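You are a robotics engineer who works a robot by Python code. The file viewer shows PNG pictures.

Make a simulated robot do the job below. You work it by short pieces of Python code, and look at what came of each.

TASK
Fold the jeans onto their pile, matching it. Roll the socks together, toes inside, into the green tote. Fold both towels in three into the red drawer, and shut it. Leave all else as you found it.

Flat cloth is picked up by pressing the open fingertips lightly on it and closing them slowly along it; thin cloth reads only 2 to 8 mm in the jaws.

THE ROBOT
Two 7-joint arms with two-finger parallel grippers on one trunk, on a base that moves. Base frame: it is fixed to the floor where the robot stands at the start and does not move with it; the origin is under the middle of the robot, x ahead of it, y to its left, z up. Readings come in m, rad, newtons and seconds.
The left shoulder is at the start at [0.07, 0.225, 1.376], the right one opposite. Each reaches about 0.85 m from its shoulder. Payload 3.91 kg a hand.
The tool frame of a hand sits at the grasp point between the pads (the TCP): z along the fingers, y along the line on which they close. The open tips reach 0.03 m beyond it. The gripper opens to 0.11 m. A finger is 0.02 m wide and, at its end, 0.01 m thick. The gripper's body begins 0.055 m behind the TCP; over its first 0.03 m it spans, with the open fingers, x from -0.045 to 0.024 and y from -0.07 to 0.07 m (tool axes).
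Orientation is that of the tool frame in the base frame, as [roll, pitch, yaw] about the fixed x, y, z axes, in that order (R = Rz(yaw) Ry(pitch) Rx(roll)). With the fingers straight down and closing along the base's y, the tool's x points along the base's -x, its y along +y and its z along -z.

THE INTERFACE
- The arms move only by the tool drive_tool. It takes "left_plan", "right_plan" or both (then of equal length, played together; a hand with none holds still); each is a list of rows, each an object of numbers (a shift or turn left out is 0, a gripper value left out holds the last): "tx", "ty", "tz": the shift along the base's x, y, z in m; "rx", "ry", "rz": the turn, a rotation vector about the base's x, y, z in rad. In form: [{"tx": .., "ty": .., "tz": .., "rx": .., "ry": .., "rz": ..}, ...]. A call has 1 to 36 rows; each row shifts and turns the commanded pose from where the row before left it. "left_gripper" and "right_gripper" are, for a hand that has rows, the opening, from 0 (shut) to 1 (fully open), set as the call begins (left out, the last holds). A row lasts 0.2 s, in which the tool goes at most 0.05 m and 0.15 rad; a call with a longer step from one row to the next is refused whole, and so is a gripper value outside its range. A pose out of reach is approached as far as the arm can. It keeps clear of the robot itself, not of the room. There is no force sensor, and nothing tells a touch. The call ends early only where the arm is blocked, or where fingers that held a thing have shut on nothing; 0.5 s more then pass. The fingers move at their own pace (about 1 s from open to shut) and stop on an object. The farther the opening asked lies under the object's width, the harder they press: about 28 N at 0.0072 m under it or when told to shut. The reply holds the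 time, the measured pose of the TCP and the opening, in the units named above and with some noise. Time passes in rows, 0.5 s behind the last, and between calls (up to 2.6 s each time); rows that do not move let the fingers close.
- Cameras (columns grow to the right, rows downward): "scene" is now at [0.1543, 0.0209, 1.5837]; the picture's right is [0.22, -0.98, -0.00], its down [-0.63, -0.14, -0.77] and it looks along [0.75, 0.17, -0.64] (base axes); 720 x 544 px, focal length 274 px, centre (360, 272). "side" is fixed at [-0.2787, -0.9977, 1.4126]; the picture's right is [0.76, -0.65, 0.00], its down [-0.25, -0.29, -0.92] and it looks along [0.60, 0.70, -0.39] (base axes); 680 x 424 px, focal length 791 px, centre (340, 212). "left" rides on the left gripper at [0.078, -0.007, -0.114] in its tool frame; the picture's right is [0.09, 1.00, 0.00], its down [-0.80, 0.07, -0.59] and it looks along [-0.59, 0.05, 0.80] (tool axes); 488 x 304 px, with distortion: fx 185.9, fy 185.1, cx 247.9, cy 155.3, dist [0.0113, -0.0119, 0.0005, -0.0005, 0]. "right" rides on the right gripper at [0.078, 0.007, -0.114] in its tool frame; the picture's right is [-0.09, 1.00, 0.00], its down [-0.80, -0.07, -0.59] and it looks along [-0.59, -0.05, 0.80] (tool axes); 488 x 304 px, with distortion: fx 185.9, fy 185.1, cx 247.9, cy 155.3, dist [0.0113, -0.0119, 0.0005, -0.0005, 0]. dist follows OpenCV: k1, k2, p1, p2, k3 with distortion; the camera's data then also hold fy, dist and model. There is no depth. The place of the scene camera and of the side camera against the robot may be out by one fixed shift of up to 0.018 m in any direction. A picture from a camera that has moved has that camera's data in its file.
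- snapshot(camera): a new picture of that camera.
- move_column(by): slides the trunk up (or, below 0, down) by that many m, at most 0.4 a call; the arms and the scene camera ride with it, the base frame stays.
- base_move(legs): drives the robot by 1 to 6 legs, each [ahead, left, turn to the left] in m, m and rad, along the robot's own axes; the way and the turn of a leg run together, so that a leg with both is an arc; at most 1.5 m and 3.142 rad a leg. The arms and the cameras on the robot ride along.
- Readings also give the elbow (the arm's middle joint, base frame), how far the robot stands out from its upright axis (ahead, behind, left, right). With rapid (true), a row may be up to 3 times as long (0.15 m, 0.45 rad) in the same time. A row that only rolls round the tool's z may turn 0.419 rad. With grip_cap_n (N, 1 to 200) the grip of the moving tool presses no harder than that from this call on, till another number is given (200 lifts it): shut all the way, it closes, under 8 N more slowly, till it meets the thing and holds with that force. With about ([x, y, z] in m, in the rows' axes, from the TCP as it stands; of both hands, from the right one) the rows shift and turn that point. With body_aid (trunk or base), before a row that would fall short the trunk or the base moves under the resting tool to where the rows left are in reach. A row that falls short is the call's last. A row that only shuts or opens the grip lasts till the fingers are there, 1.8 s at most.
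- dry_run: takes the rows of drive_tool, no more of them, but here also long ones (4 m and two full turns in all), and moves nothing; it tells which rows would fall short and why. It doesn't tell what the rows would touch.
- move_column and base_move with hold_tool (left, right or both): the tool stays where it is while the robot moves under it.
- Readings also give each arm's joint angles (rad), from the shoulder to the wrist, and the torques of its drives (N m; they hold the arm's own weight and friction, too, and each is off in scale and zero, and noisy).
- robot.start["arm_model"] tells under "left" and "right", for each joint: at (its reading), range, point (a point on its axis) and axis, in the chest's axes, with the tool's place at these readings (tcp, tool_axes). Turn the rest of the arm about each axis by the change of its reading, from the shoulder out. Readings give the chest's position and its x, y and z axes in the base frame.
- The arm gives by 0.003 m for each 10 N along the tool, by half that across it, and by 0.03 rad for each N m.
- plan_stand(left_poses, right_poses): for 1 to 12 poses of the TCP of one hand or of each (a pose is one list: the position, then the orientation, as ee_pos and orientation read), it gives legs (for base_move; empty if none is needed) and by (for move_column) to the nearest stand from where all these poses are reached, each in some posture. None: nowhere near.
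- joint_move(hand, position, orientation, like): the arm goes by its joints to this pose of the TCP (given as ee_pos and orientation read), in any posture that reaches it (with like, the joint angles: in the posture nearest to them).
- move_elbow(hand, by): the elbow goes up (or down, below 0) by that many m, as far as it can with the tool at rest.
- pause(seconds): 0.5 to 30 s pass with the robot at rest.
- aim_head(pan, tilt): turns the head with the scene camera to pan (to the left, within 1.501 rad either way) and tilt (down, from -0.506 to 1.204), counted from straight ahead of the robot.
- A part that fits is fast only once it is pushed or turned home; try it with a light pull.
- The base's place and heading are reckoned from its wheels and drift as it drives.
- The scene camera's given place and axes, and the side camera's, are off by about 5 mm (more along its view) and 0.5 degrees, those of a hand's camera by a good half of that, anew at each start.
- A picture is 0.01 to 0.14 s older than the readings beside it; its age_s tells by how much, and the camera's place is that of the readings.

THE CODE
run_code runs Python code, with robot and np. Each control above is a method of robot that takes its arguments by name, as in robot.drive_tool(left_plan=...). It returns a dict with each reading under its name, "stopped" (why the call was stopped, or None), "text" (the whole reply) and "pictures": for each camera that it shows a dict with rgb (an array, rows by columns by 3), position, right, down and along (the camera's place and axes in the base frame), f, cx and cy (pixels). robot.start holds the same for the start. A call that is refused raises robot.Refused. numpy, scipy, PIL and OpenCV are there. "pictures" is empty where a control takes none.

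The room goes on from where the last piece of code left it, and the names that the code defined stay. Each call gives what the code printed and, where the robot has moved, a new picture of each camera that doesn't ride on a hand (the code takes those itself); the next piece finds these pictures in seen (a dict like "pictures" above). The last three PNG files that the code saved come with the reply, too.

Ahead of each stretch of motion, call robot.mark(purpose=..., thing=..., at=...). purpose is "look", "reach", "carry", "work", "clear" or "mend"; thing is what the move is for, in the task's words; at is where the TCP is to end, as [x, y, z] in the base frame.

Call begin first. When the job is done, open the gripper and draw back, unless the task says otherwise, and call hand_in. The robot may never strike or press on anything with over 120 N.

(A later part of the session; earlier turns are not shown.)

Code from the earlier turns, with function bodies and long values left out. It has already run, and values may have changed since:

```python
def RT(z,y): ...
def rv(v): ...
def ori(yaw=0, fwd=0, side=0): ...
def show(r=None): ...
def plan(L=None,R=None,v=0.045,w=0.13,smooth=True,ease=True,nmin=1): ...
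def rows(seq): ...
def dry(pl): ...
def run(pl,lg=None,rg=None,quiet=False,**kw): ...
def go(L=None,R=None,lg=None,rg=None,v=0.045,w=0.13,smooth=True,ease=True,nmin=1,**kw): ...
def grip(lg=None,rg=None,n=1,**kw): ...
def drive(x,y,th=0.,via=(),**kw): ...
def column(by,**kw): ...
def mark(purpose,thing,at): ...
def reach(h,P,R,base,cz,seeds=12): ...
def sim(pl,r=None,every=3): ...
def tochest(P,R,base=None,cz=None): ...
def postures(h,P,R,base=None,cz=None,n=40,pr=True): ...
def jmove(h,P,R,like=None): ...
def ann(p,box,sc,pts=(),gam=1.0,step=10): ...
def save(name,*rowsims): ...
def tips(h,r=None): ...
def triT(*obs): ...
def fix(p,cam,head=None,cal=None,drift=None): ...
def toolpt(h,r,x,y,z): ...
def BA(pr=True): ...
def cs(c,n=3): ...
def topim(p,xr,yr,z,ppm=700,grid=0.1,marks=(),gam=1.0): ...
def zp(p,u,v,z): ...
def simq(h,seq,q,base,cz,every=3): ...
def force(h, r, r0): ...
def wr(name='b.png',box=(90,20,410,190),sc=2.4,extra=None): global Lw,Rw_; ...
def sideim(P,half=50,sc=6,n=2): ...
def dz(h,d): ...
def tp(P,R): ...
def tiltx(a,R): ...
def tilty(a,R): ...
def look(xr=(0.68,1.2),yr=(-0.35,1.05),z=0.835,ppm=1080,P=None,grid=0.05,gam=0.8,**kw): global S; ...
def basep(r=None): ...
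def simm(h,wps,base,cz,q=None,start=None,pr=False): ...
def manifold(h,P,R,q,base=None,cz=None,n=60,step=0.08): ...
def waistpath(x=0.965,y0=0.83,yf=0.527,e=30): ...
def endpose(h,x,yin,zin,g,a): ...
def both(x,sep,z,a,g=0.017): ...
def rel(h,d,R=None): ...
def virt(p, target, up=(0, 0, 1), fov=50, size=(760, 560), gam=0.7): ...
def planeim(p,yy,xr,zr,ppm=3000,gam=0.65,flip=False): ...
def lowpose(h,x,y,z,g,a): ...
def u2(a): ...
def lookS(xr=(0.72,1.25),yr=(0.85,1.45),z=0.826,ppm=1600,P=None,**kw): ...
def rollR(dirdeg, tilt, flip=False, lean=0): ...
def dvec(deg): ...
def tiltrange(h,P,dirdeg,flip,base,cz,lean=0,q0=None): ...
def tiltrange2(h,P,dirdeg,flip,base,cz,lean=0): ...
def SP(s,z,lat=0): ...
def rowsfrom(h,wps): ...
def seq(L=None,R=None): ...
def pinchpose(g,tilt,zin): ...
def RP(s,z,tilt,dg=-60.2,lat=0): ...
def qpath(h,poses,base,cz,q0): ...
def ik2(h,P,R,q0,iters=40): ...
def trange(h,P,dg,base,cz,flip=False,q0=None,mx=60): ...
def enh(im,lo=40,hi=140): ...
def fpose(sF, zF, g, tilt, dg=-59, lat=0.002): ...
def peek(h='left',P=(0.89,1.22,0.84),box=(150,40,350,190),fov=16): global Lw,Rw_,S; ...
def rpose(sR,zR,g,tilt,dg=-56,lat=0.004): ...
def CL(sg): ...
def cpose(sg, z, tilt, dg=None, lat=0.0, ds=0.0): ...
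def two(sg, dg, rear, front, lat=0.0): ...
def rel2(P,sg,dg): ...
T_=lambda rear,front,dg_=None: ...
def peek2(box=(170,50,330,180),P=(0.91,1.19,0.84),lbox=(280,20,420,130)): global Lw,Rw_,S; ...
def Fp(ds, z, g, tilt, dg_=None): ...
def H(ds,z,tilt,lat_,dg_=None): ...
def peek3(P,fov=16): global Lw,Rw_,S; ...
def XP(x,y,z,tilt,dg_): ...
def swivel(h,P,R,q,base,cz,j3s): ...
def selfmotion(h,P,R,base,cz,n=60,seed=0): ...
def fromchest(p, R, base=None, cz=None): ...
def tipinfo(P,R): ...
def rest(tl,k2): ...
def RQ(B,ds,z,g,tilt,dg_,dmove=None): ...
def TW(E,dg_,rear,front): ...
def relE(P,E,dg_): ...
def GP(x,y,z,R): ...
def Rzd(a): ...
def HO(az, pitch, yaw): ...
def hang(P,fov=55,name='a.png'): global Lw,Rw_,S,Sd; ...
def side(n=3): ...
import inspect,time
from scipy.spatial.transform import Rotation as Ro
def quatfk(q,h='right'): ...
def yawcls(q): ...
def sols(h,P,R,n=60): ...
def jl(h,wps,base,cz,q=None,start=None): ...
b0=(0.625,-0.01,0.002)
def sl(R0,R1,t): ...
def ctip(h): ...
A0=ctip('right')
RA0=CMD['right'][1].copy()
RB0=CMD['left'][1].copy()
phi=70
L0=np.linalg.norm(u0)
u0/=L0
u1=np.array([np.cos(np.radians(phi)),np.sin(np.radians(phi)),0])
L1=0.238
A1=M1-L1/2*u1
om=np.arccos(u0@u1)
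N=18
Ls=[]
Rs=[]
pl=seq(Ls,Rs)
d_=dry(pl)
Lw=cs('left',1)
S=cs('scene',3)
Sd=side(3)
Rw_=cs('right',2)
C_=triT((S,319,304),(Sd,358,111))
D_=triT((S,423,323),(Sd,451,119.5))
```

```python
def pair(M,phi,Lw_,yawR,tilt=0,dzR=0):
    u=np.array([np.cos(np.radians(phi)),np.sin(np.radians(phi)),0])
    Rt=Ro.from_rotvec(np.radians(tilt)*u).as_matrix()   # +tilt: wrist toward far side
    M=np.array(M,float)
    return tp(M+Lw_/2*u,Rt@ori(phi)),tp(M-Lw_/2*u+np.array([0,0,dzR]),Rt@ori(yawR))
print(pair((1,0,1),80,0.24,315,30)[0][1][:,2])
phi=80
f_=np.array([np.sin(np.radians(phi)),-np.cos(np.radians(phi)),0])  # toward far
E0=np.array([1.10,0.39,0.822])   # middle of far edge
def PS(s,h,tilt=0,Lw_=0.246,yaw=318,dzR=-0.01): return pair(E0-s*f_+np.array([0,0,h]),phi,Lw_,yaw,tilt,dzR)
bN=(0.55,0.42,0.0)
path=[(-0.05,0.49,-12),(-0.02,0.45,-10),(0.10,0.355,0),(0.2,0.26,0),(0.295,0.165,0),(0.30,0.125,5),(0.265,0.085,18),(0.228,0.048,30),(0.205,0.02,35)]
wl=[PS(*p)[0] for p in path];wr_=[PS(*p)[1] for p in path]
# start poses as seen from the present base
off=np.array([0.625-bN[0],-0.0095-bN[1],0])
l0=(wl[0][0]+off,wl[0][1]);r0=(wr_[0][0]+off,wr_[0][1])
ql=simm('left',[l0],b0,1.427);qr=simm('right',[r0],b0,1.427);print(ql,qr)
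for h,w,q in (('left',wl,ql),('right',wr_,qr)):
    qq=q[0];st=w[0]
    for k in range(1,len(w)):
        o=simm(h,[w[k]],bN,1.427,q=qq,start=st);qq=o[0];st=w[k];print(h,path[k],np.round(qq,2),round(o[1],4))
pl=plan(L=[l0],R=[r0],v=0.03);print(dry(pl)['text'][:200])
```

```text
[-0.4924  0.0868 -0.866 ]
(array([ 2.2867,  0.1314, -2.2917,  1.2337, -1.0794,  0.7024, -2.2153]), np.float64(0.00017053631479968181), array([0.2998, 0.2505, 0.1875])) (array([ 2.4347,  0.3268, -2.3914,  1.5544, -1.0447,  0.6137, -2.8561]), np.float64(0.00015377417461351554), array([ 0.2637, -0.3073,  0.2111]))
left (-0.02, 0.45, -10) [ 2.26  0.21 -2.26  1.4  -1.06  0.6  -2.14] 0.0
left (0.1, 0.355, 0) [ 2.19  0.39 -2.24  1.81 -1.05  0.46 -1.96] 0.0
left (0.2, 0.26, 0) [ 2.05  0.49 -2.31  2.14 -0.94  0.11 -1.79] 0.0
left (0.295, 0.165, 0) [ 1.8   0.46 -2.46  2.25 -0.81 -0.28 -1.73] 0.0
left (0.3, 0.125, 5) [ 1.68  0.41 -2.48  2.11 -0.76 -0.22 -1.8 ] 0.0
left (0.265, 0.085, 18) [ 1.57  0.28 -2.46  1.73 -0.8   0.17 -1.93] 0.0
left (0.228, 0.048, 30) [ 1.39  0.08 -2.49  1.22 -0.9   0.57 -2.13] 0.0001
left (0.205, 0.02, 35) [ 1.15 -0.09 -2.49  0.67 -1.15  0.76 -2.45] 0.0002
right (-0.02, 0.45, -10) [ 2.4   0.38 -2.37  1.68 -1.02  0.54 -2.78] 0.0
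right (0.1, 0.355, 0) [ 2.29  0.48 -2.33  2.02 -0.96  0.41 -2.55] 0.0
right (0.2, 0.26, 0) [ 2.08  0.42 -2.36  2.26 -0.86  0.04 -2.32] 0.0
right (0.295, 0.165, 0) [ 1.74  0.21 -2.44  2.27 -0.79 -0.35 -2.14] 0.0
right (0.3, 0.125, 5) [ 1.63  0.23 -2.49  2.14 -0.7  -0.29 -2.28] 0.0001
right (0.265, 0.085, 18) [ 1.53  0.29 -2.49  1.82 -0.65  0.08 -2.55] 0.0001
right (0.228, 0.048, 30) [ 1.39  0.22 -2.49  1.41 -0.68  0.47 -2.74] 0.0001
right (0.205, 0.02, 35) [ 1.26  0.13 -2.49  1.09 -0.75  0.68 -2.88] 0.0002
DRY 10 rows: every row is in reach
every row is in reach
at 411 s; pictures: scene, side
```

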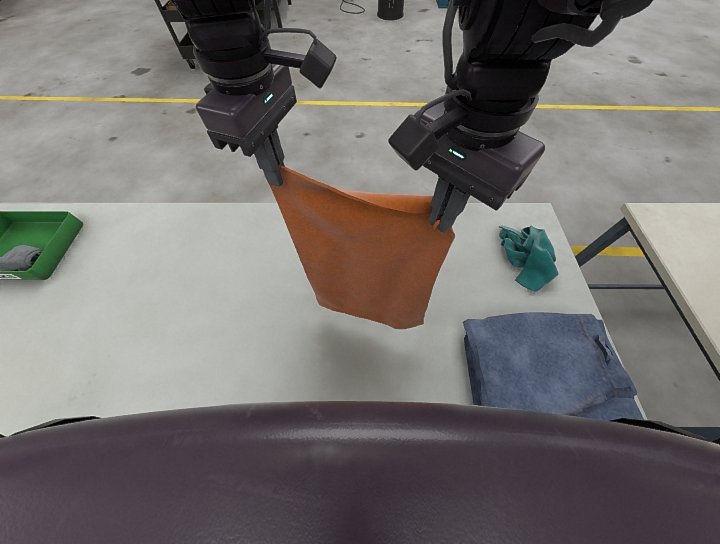

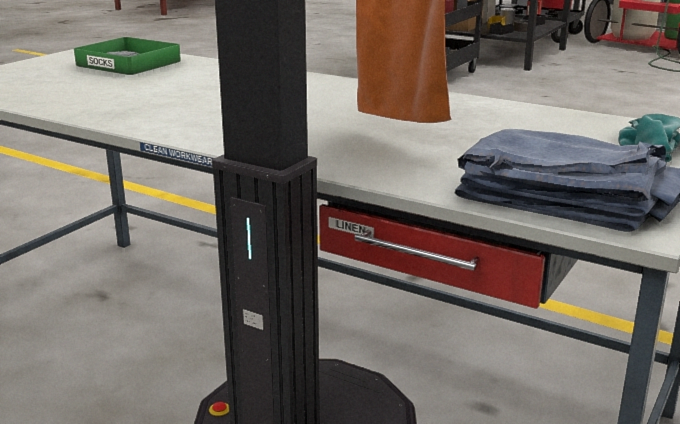

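```python
mark('carry','orange towel to a free part of the table',wr_[0][0])
run(pl,quiet=True)
drive(*bN)
show()
S=cs('scene',1);Lw=cs('left',1);Rw_=cs('right',1)
save('a.png',[Lw['rgb'],Rw_['rgb']])
```

```text
t 416.9 stopped None base [ 0.5488  0.4183 -0.0063] chest z 1.4268
  left [1.1624 0.4931 1.3417] err [0. 0. 0.] aerr 0.000 open 0.0033 z [ 0.206  -0.0409 -0.9777] y [-0.9608  0.1812 -0.21  ]
     q [2.285, 0.15, -2.243, 1.25, -1.122, 0.67, -2.229] tau [16.85, 2.15, 3.7, -7.78, -0.09, -0.35, -0.05] elb [0.8517 0.6699 1.613 ]
  right [1.1167 0.2529 1.332 ] err [0. 0. 0.] aerr 0.000 open 0.0048 z [ 0.2034 -0.0362 -0.9784] y [0.6596 0.7436 0.1096]
     q [2.449, 0.351, -2.374, 1.581, -1.065, 0.602, -2.862] tau [17.28, 1.42, 3.22, -4.89, -0.68, -0.33, -0.09] elb [0.808  0.1015 1.638 ]
t 416.9 stopped None base [ 0.5488  0.4183 -0.0063] chest z 1.4268
  left [1.1624 0.4931 1.3417] err [0. 0. 0.] aerr 0.000 open 0.0033 z [ 0.206  -0.0409 -0.9777] y [-0.9608  0.1812 -0.21  ]
     q [2.285, 0.15, -2.243, 1.25, -1.122, 0.67, -2.229] tau [16.85, 2.15, 3.7, -7.78, -0.09, -0.35, -0.05] elb [0.8517 0.6699 1.613 ]
  right [1.1167 0.2529 1.332 ] err [0. 0. 0.] aerr 0.000 open 0.0048 z [ 0.2034 -0.0362 -0.9784] y [0.6596 0.7436 0.1096]
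     q [2.449, 0.351, -2.374, 1.581, -1.065, 0.602, -2.862] tau [17.28, 1.42, 3.22, -4.89, -0.68, -0.33, -0.09] elb [0.808  0.1015 1.638 ]
at 417 s; pictures: scene, side, a.png
```

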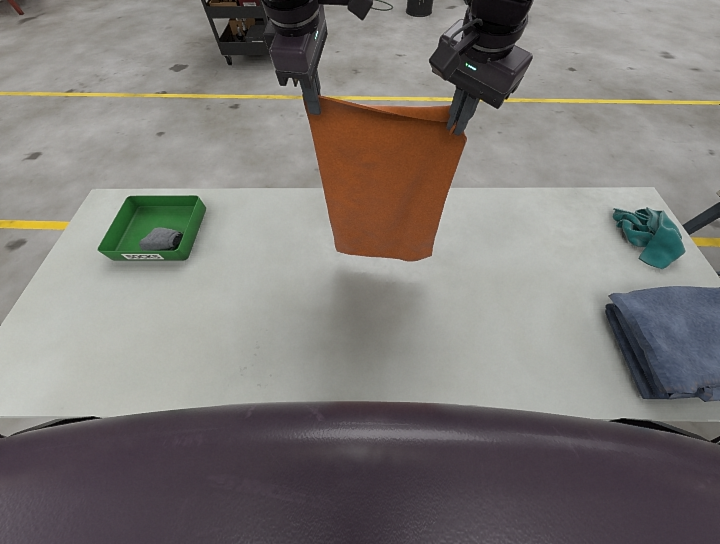

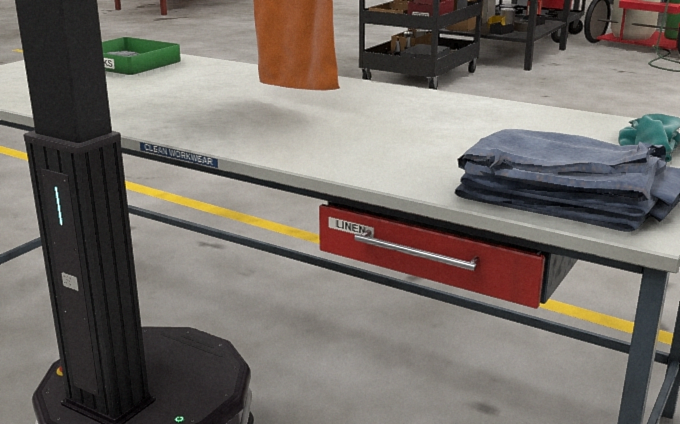

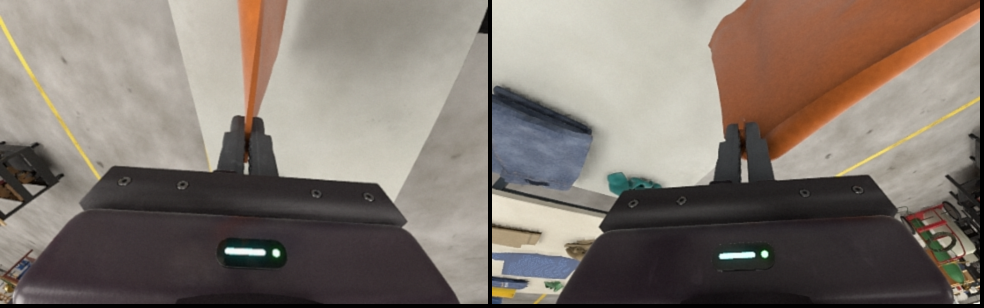

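```python
path=[(-0.005,0.465,-12),(0.045,0.432,-10),(0.115,0.368,-6),(0.21,0.272,-3),(0.30,0.178,0)]
wl=[PS(*p)[0] for p in path];wr_=[PS(*p)[1] for p in path]
pl=plan(L=wl,R=wr_,v=0.032)
d_=dry(pl);print(d_['text'][:200])
if 'every row' in d_['text']:
    mark('work','orange towel: lay it flat',wr_[-1][0])
    run(pl)
S=cs('scene',2);Lw=cs('left',1);Rw_=cs('right',1)
save('a.png',[Lw['rgb'],Rw_['rgb']])
save('b.png',[topim(S,(0.7,1.25),(0.1,0.7),0.826,1400)])
```

```text
DRY 17 rows: every row is in reach
every row is in reach
t 423.4 stopped None base [ 0.5471  0.4179 -0.0066] chest z 1.4267
  left [0.825  0.5624 1.0309] err [-0.9614 -0.8589  0.9   ] aerr 0.011 open 0.0033 z [ 0.0101 -0.0038 -0.9999] y [-0.9852  0.1709 -0.0106]
     q [1.642, 0.661, -2.231, 2.304, -1.047, -0.363, -1.778] tau [10.49, -0.05, 3.89, 1.95, -0.65, 0.02, -0.08] elb [0.8656 0.8123 1.432 ]
  right [0.7824 0.3212 1.0203] err [-0.7511  0.2033  0.3   ] aerr 0.004 open 0.0048 z [ 0.0024  0.0027 -1.    ] y [0.6678 0.7444 0.0036]
     q [1.621, 0.347, -2.257, 2.3, -1.009, -0.393, -2.164] tau [13.44, 1.9, 2.49, 3.3, -0.91, 0.42, -0.1] elb [0.9016 0.1029 1.429 ]
at 424 s; pictures: scene, side, a.png, b.png
```

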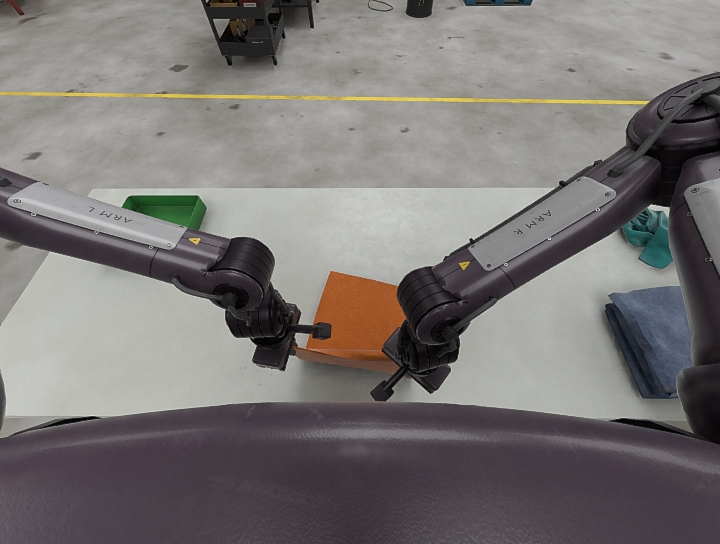

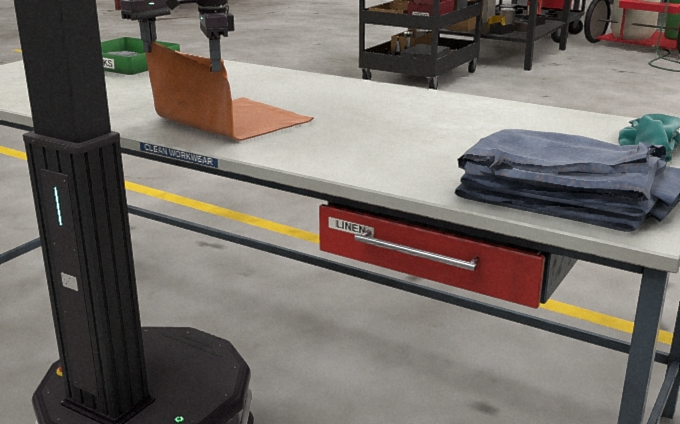

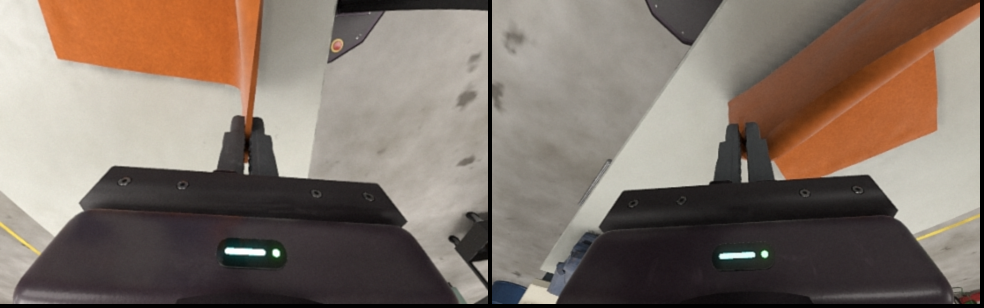

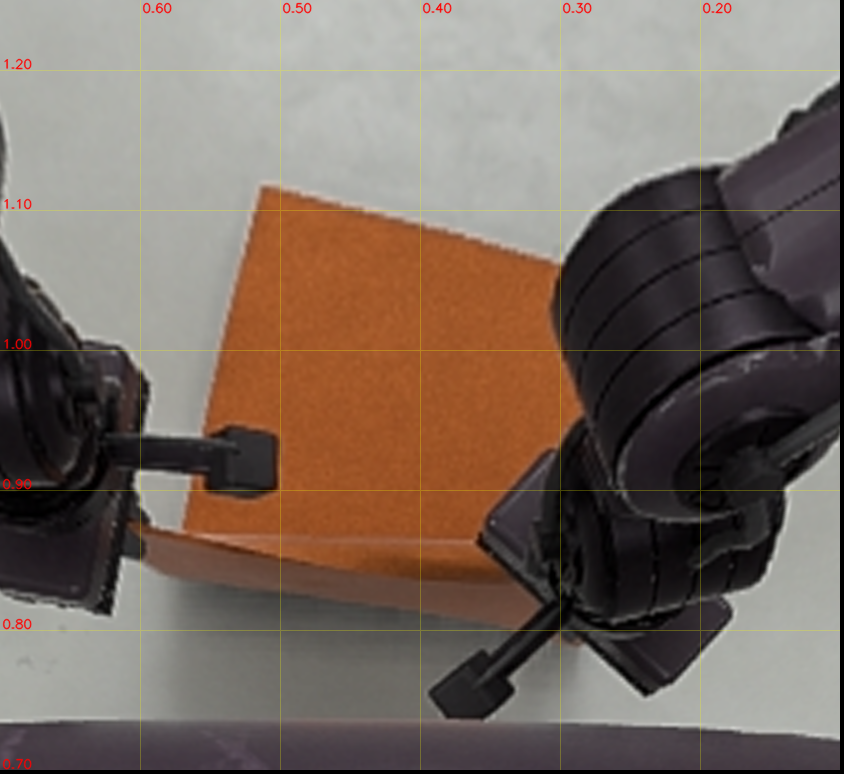

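```python
Lw=cs('left',3);Rw_=cs('right',3)
save('a.png',[topim(Lw,(0.72,1.2),(0.15,0.65),0.826,1500)])
save('b.png',[topim(Rw_,(0.72,1.2),(0.15,0.65),0.826,1500)])
Sd=side(3)
save('c.png',[ann(Sd,(120,0,330,160),4,step=20,gam=0.8)])
```

```text
at 425 s; pictures: a.png, b.png, c.png
```

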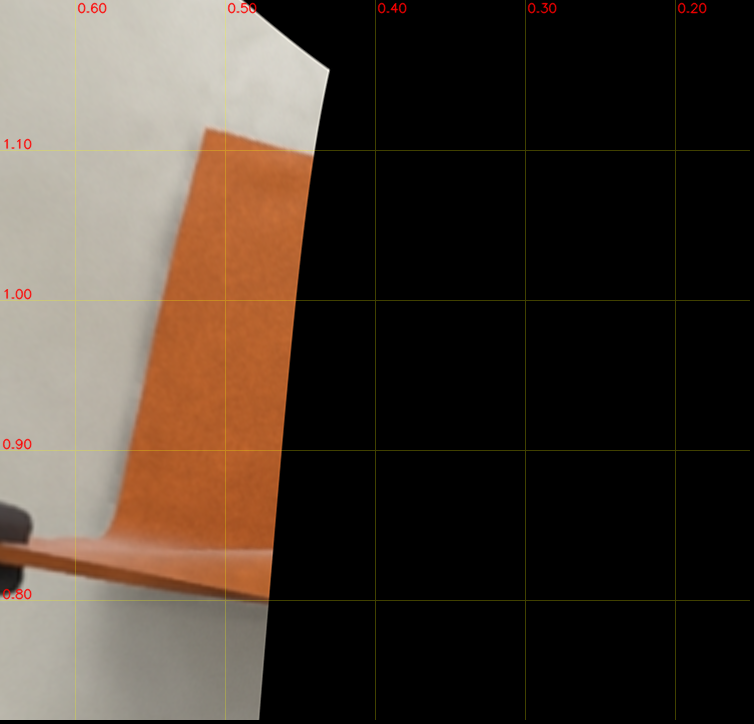

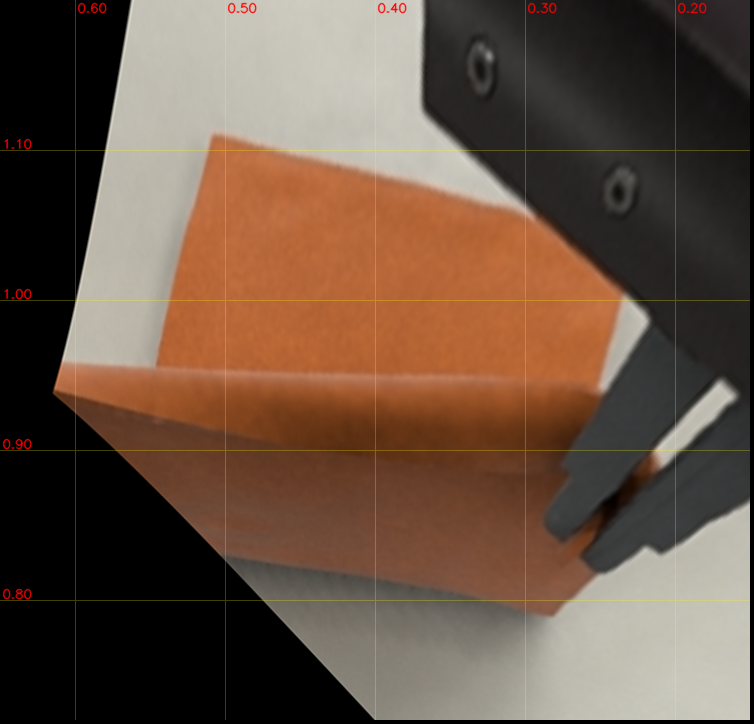

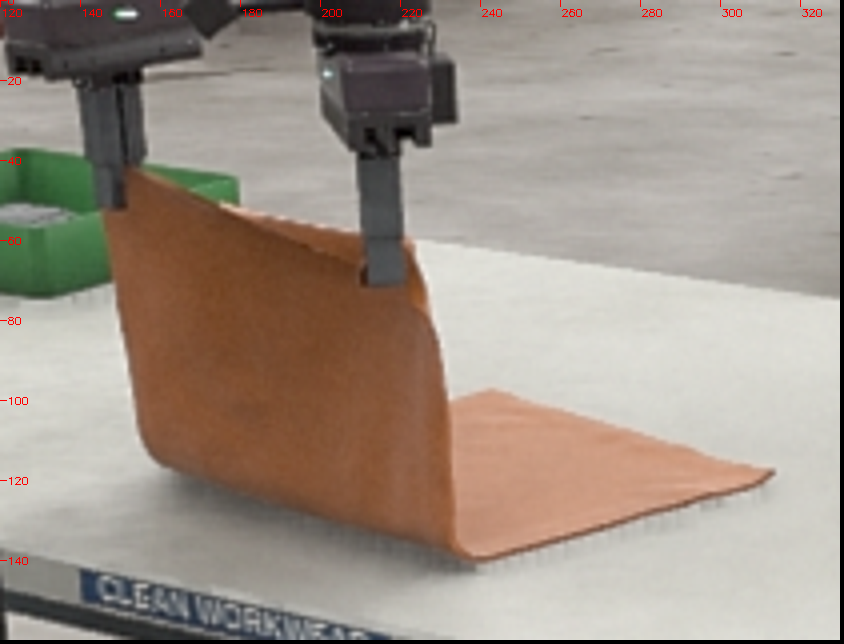

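```python
phi=76.9
f_=np.array([np.sin(np.radians(phi)),-np.cos(np.radians(phi)),0]);u_=np.array([np.cos(np.radians(phi)),np.sin(np.radians(phi)),0])
Cc=np.array([1.114,0.512,0.822])
def PS2(s,h,tilt=0,Lw_=0.253,yaw=315,dzR=0.0,inl=0.012): return pair(Cc-(inl+Lw_/2)*u_-s*f_+np.array([0,0,h]),phi,Lw_,yaw,tilt,dzR)
for h in ('left','right'):
    p=ctip(h)-Cc;print(h,'s',-p@f_,'lat',-p@u_,'h',p[2])
path=[(0.302,0.135,4,0.249,317,-0.008),(0.272,0.092,15,0.251,315,-0.004),(0.235,0.052,25),(0.208,0.024,30)]
wl=[PS2(*p)[0] for p in path];wr_=[PS2(*p)[1] for p in path]
pl=plan(L=wl,R=wr_,v=0.024,w=0.08)
d_=dry(pl);print(d_['text'][:400])
bb=tuple(basep());print(bb)
print(simm('left',wl,bb,1.427),simm('right',wr_,bb,1.427))
```

```text
left s 0.29219689912960123 lat 0.015401819757468795 h 0.17800000000000027
right s 0.2788935111353466 lat 0.26104184065771685 h 0.16800000000000026
DRY 11 rows: every row is in reach
every row is in reach
(np.float64(0.5471239076672841), np.float64(0.4179085669781825), np.float64(-0.006644841465445457))
(array([ 1.2337,  0.0584, -2.3485,  0.9715, -1.0977,  0.4994, -2.3769]), np.float64(0.00014277409526285877), array([ 0.345 ,  0.2292, -0.1115])) (array([ 1.3002,  0.2776, -2.3793,  1.3499, -0.775 ,  0.428 , -2.8099]), np.float64(0.00019350437291548392), array([ 0.3439, -0.2931, -0.0907]))
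at 425 s; pictures: scene, side
```

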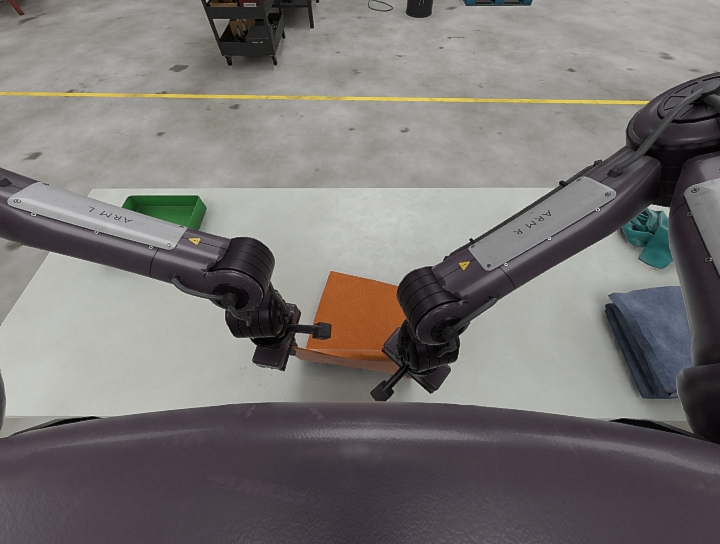

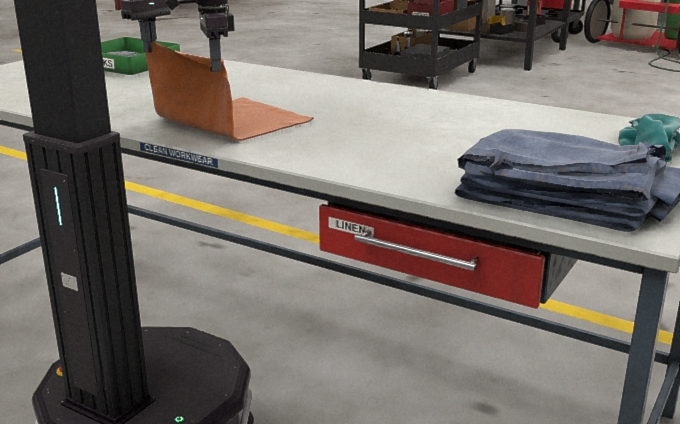

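```python
mark('work','orange towel: first fold',wr_[-1][0])
run(pl)
S=cs('scene',2);Lw=cs('left',2);Rw_=cs('right',2);Sd=side(3)
save('a.png',[Lw['rgb'],Rw_['rgb']])
save('b.png',[topim(S,(0.7,1.25),(0.1,0.7),0.83,1400)])
save('c.png',[ann(Sd,(120,20,330,160),4,step=20,gam=0.8)])
```

```text
t 427.1 stopped None base [ 0.5486  0.4173 -0.0066] chest z 1.4275
  left [0.922  0.5416 0.8719] err [-1.3057 -2.4928 -0.0808] aerr 0.003 open 0.0033 z [-0.4877  0.1103 -0.866 ] y [-0.8438  0.1949  0.5   ]
     q [1.216, 0.093, -2.274, 0.988, -1.145, 0.431, -2.4] tau [16.05, 1.39, 1.74, -2.01, -1.52, -0.37, -0.07] elb [0.8948 0.653  1.311 ]
  right [0.8657 0.3001 0.8731] err [-0.2309  2.4246  1.1192] aerr 0.008 open 0.0048 z [-0.4829  0.1188 -0.8676] y [ 0.6394  0.7248 -0.2566]
     q [1.274, 0.314, -2.306, 1.365, -0.834, 0.374, -2.847] tau [15.66, 3.56, 0.93, 1.24, -1.78, 0.08, 0.0] elb [0.8875 0.1119 1.33  ]
at 427 s; pictures: scene, side, a.png, b.png, c.png
```

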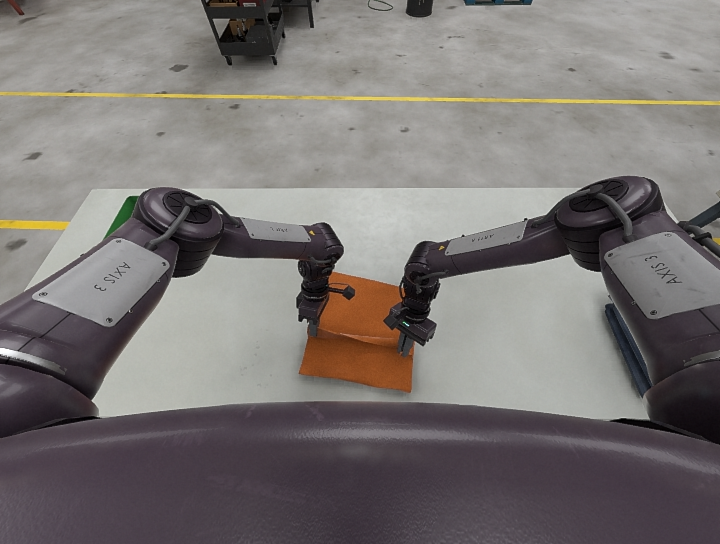

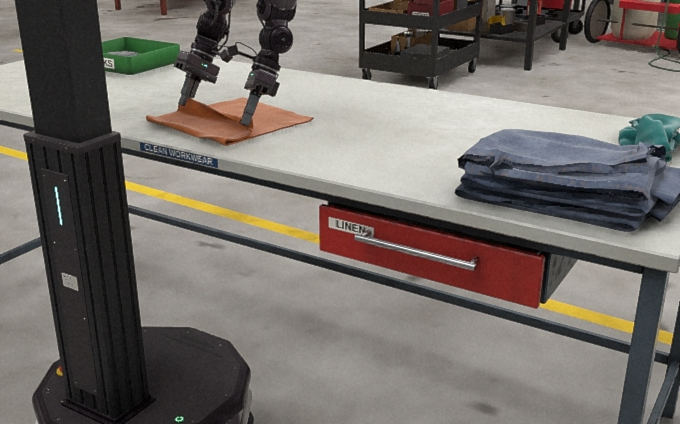

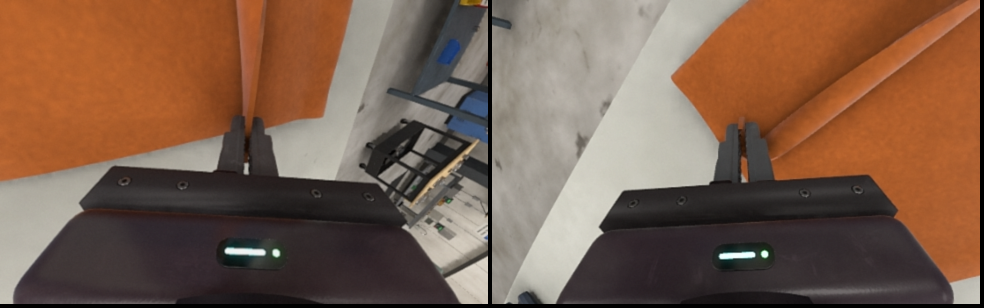

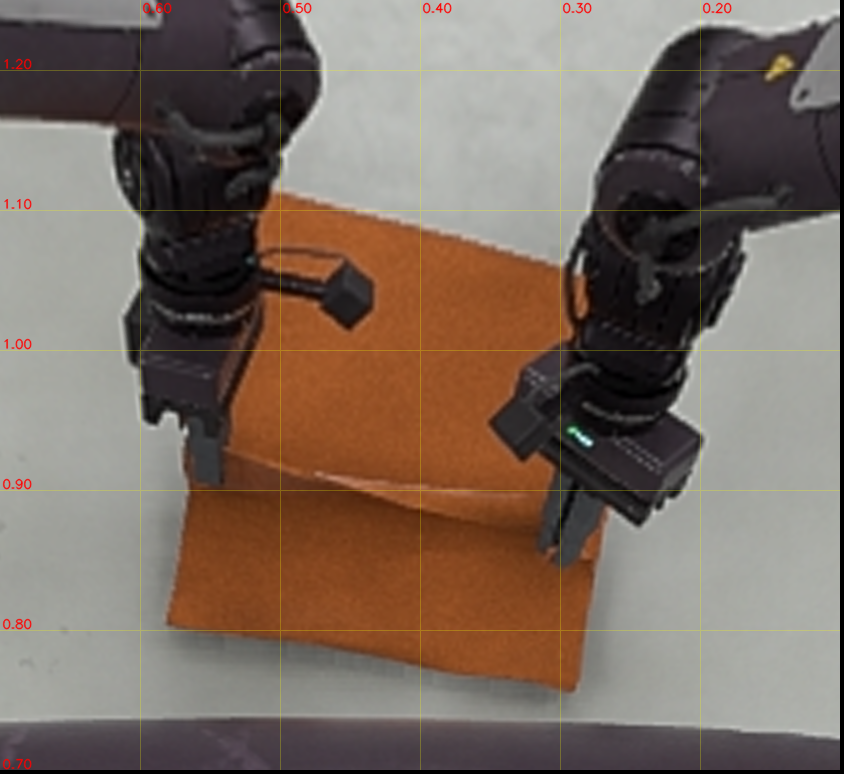

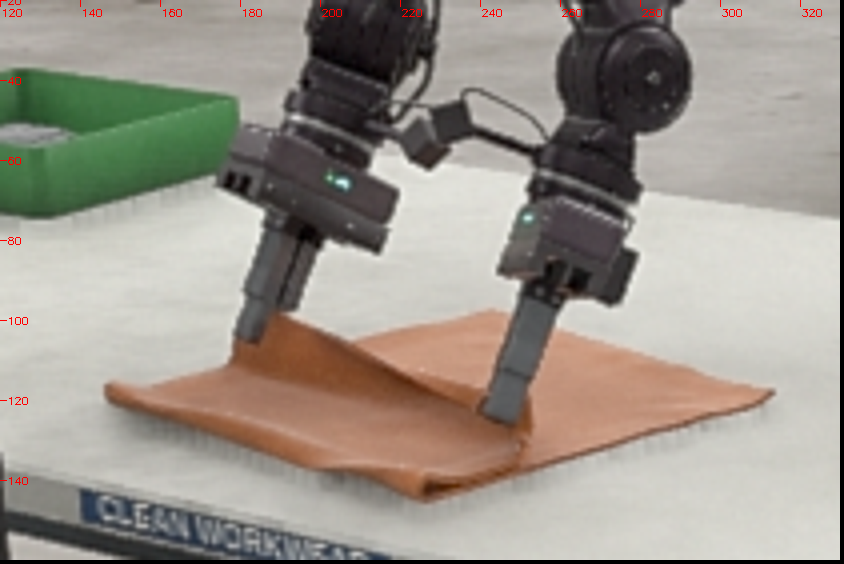

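```python
def PL(s,h,tilt,lat=0.012): return tp(Cc-lat*u_-s*f_+np.array([0,0,h]),Ro.from_rotvec(np.radians(tilt)*u_).as_matrix()@ori(phi))
def PR(s,h,tilt,yaw=315,lat=0.266): return tp(Cc-lat*u_-s*f_+np.array([0,0,h]),Ro.from_rotvec(np.radians(tilt)*u_).as_matrix()@ori(yaw))
wl=[PL(0.213,0.026,32),PL(0.216,0.02,35)]
wr_=[PR(0.228,0.042,38,314,0.268),PR(0.243,0.034,46,312,0.27)]
pl=plan(L=wl,R=wr_,v=0.012,w=0.06)
d_=dry(pl);print(d_['text'][:400])
print(simm('right',wr_,bb,1.427))
if 'every row' in d_['text']:
    mark('work','orange towel: square the first fold',wr_[-1][0])
    run(pl)
S=cs('scene',2);Lw=cs('left',2);Rw_=cs('right',2);Sd=side(3)
save('a.png',[Lw['rgb'],Rw_['rgb']])
save('b.png',[topim(S,(0.7,1.25),(0.1,0.7),0.83,1400)])
save('c.png',[ann(Sd,(120,20,330,160),4,step=20,gam=0.8)])
```

```text
DRY 6 rows: every row is in reach
every row is in reach
(array([ 1.1968,  0.2209, -2.3455,  1.1489, -0.9317,  0.731 , -2.9196]), np.float64(6.166368239781487e-05), array([ 0.3365, -0.276 , -0.1198]))
t 428.7 stopped None base [ 0.5486  0.4172 -0.0066] chest z 1.4275
  left [0.9168 0.5419 0.8664] err [-0.8474 -3.4318 -0.1746] aerr 0.006 open 0.0033 z [-0.5581  0.124  -0.8204] y [-0.799   0.1865  0.5717]
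     q [1.168, -0.002, -2.342, 0.82, -1.199, 0.574, -2.478] tau [16.22, 2.2, -0.05, -4.0, -1.72, -0.92, -0.09] elb [0.8884 0.6257 1.297 ]
  right [0.8385 0.3033 0.8779] err [1.383  4.1072 1.0602] aerr 0.017 open 0.0048 z [-0.6971  0.1755 -0.6952] y [ 0.5764  0.7139 -0.3977]
     q [1.204, 0.234, -2.332, 1.176, -0.92, 0.712, -2.909] tau [14.72, 3.46, -0.98, 1.13, -2.74, 0.24, 0.03] elb [0.8856 0.1353 1.309 ]
at 429 s; pictures: scene, side, a.png, b.png, c.png
```

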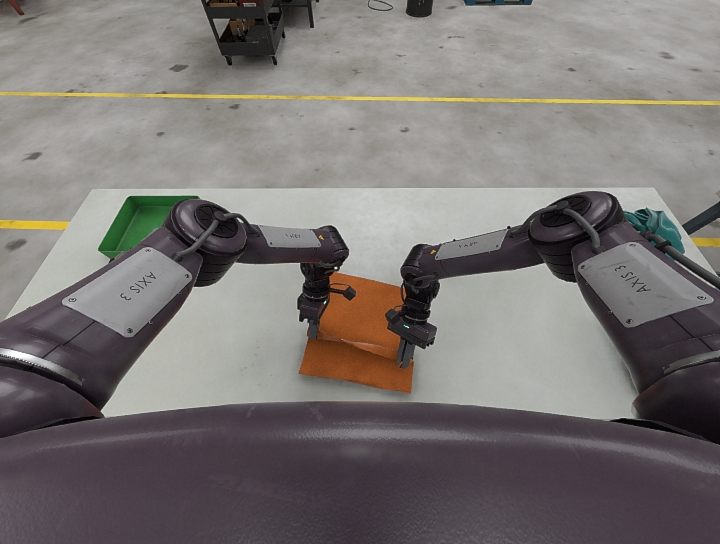

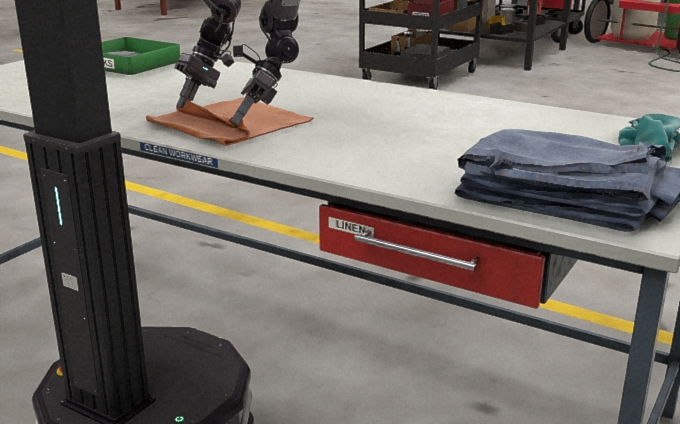

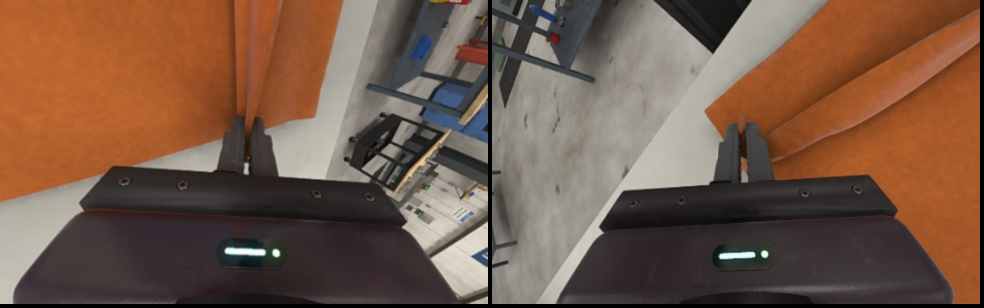

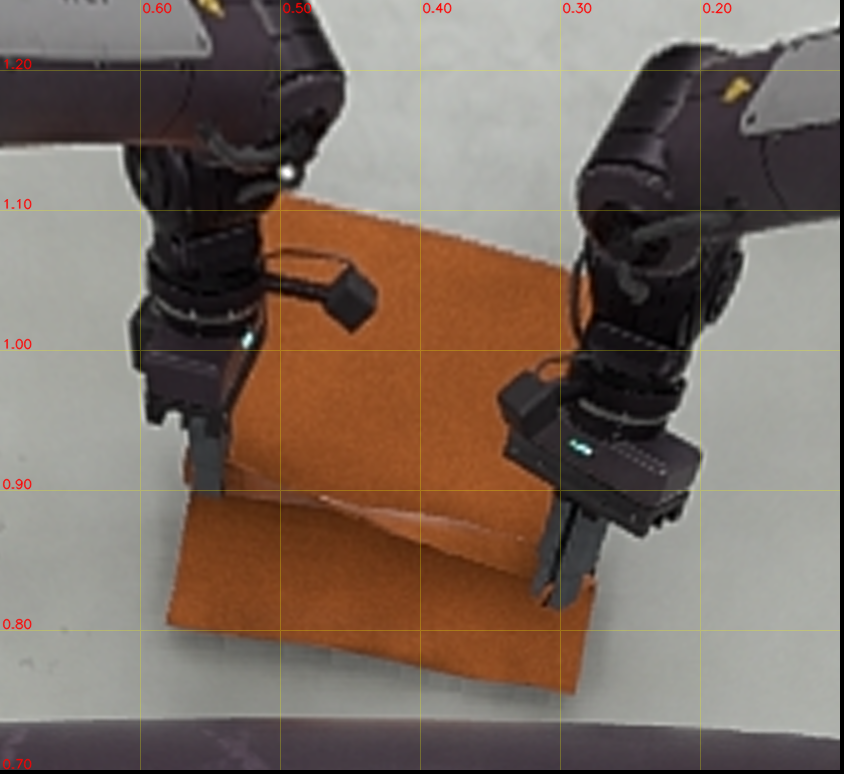

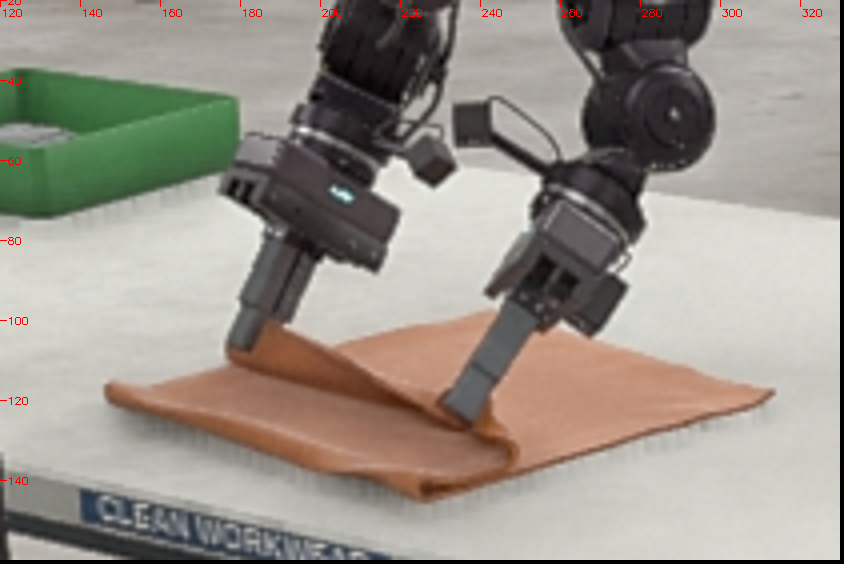

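```python
wl=[PL(0.25,0.07,22),PL(0.295,0.115,8),PL(0.312,0.115,8),PL(0.275,0.088,18),PL(0.24,0.052,28),PL(0.212,0.022,35)]
wr_=[PR(0.27,0.075,30,315,0.266),PR(0.312,0.103,18,317,0.264),PR(0.33,0.088,18,317,0.264),PR(0.295,0.075,28,316,0.266),PR(0.262,0.054,38,314,0.268),PR(0.234,0.032,48,312,0.27)]
pl=plan(L=wl,R=wr_,v=0.022,w=0.09)
d_=dry(pl);print(d_['text'][:400])
if 'every row' in d_['text']:
    mark('work','orange towel: square the first fold',wr_[-1][0])
    run(pl,quiet=True)
S=cs('scene',2);Lw=cs('left',2);Rw_=cs('right',2);Sd=side(3)
save('a.png',[Lw['rgb'],Rw_['rgb']])
save('b.png',[topim(S,(0.7,1.25),(0.1,0.7),0.83,1400)])
save('c.png',[ann(Sd,(120,20,330,160),4,step=20,gam=0.8)])
```

```text
DRY 17 rows: every row is in reach
every row is in reach
at 433 s; pictures: scene, side, a.png, b.png, c.png
```

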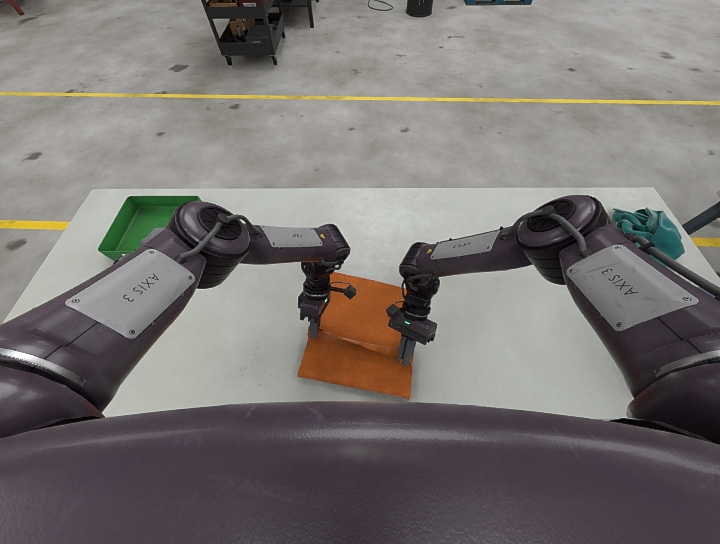

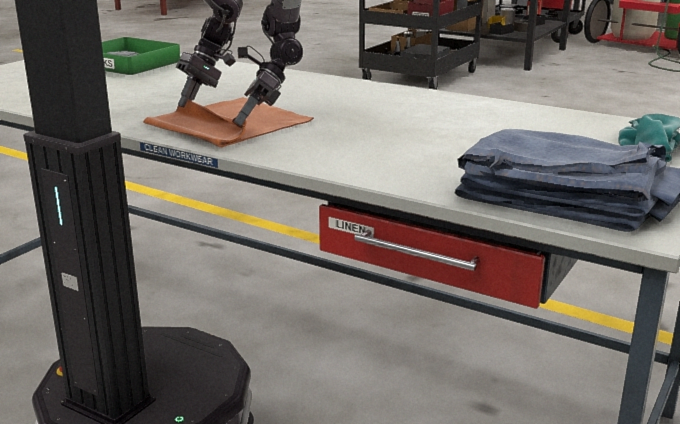

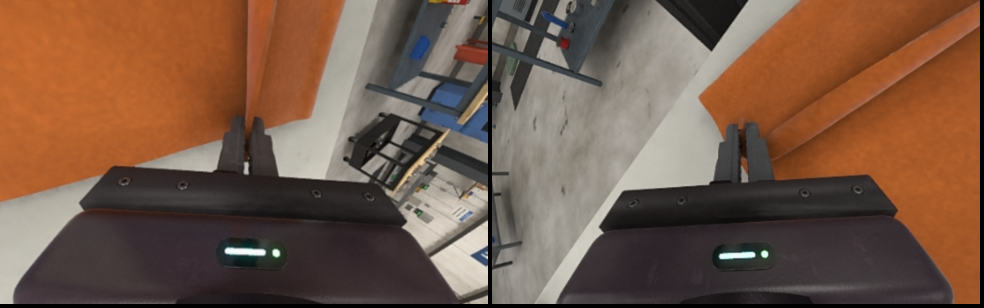

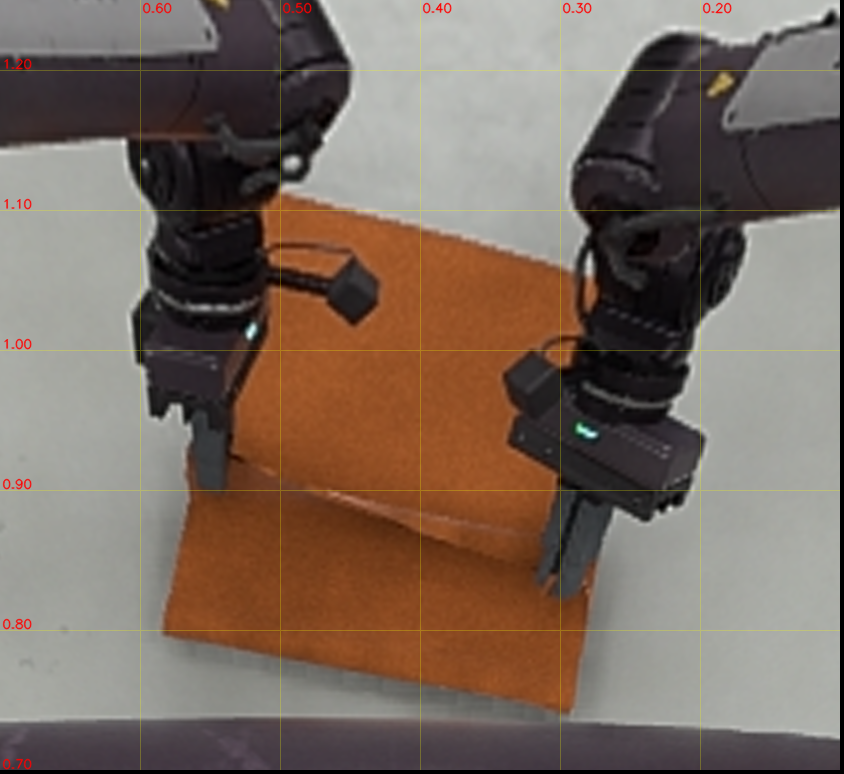

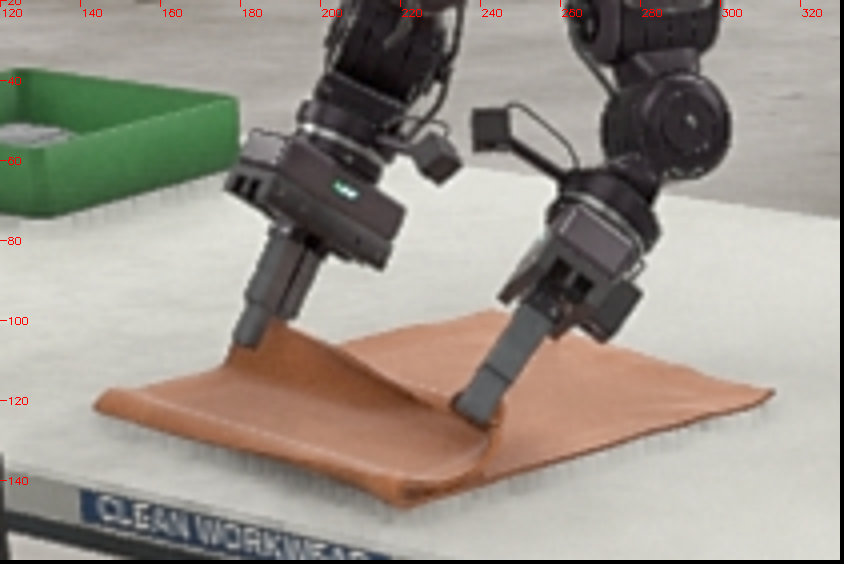

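```python
wl=[PL(0.208,0.023,34),PL(0.175,0.03,26),PL(0.14,0.07,14),PL(0.10,0.13,0,0.02)]
wr_=[PR(0.228,0.032,48,312,0.27),PR(0.18,0.03,38,308,0.274),PR(0.14,0.065,20,290,0.276),PR(0.10,0.13,0,262,0.276)]
pl0=seq([PL(0.212,0.022,35)]*3,[PR(0.234,0.032,48,312,0.27)]*3)
pl=plan(L=wl,R=wr_,v=0.025,w=0.11)
d_=dry(pl);print(d_['text'][:400])
if 'every row' in d_['text']:
    mark('clear','orange towel: let the first flap go',wr_[-1][0])
    grip(lg=0.024,rg=0.028)
    run(pl,lg=0.03,rg=0.034)
S=cs('scene',2);Lw=cs('left',2);Rw_=cs('right',2);Sd=side(3)
save('a.png',[Lw['rgb'],Rw_['rgb']])
save('b.png',[topim(S,(0.7,1.25),(0.1,0.7),0.83,1400)])
save('c.png',[ann(Sd,(120,20,330,160),4,step=20,gam=0.8)])
```

```text
DRY 14 rows: every row is in reach
every row is in reach
t 433.9 stopped None base [ 0.5486  0.4173 -0.0066] chest z 1.4275
  left [0.9217 0.5435 0.8679] err [ 0.1409 -0.9522 -0.6746] aerr 0.004 open 0.0242 z [-0.5593  0.1336 -0.8182] y [-0.7974  0.1833  0.575 ]
     q [1.159, -0.019, -2.34, 0.775, -1.229, 0.581, -2.512] tau [15.52, -2.24, 3.18, -2.1, -0.7, 0.42, -0.05] elb [0.8868 0.6199 1.295 ]
  right [0.8474 0.2968 0.874 ] err [ 0.8104 -0.2546 -0.0739] aerr 0.006 open 0.0277 z [-0.7209  0.1729 -0.6711] y [ 0.5628  0.7111 -0.4213]
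     q [1.187, 0.19, -2.365, 1.075, -0.948, 0.799, -2.955] tau [17.54, 0.42, 2.89, 1.04, -0.79, 0.89, -0.13] elb [0.8849 0.1479 1.303 ]
t 437.2 stopped None base [ 0.5486  0.4174 -0.0066] chest z 1.4275
  left [1.0124 0.5139 0.9821] err [ 0.3262 -1.3239  0.1   ] aerr 0.005 open 0.0304 z [ 0.0015  0.0048 -1.    ] y [-0.9735  0.2288 -0.0004]
     q [1.511, 0.368, -2.105, 1.534, -1.016, -0.044, -2.196] tau [15.41, -0.52, 6.97, -0.66, -0.03, 0.19, -0.09] elb [0.903  0.7327 1.4   ]
  right [0.9548 0.2648 0.9819] err [ 0.7614 -1.0019 -0.1   ] aerr 0.005 open 0.0339 z [-0.0013  0.0022 -1.    ] y [ 0.9897 -0.1429 -0.0016]
     q [1.487, 0.607, -2.091, 1.791, -1.025, -0.188, -1.855] tau [16.8, 1.29, 5.93, 1.97, -0.17, 0.11, -0.12] elb [0.8682 0.0333 1.396 ]
at 437 s; pictures: scene, side, a.png, b.png, c.png
```

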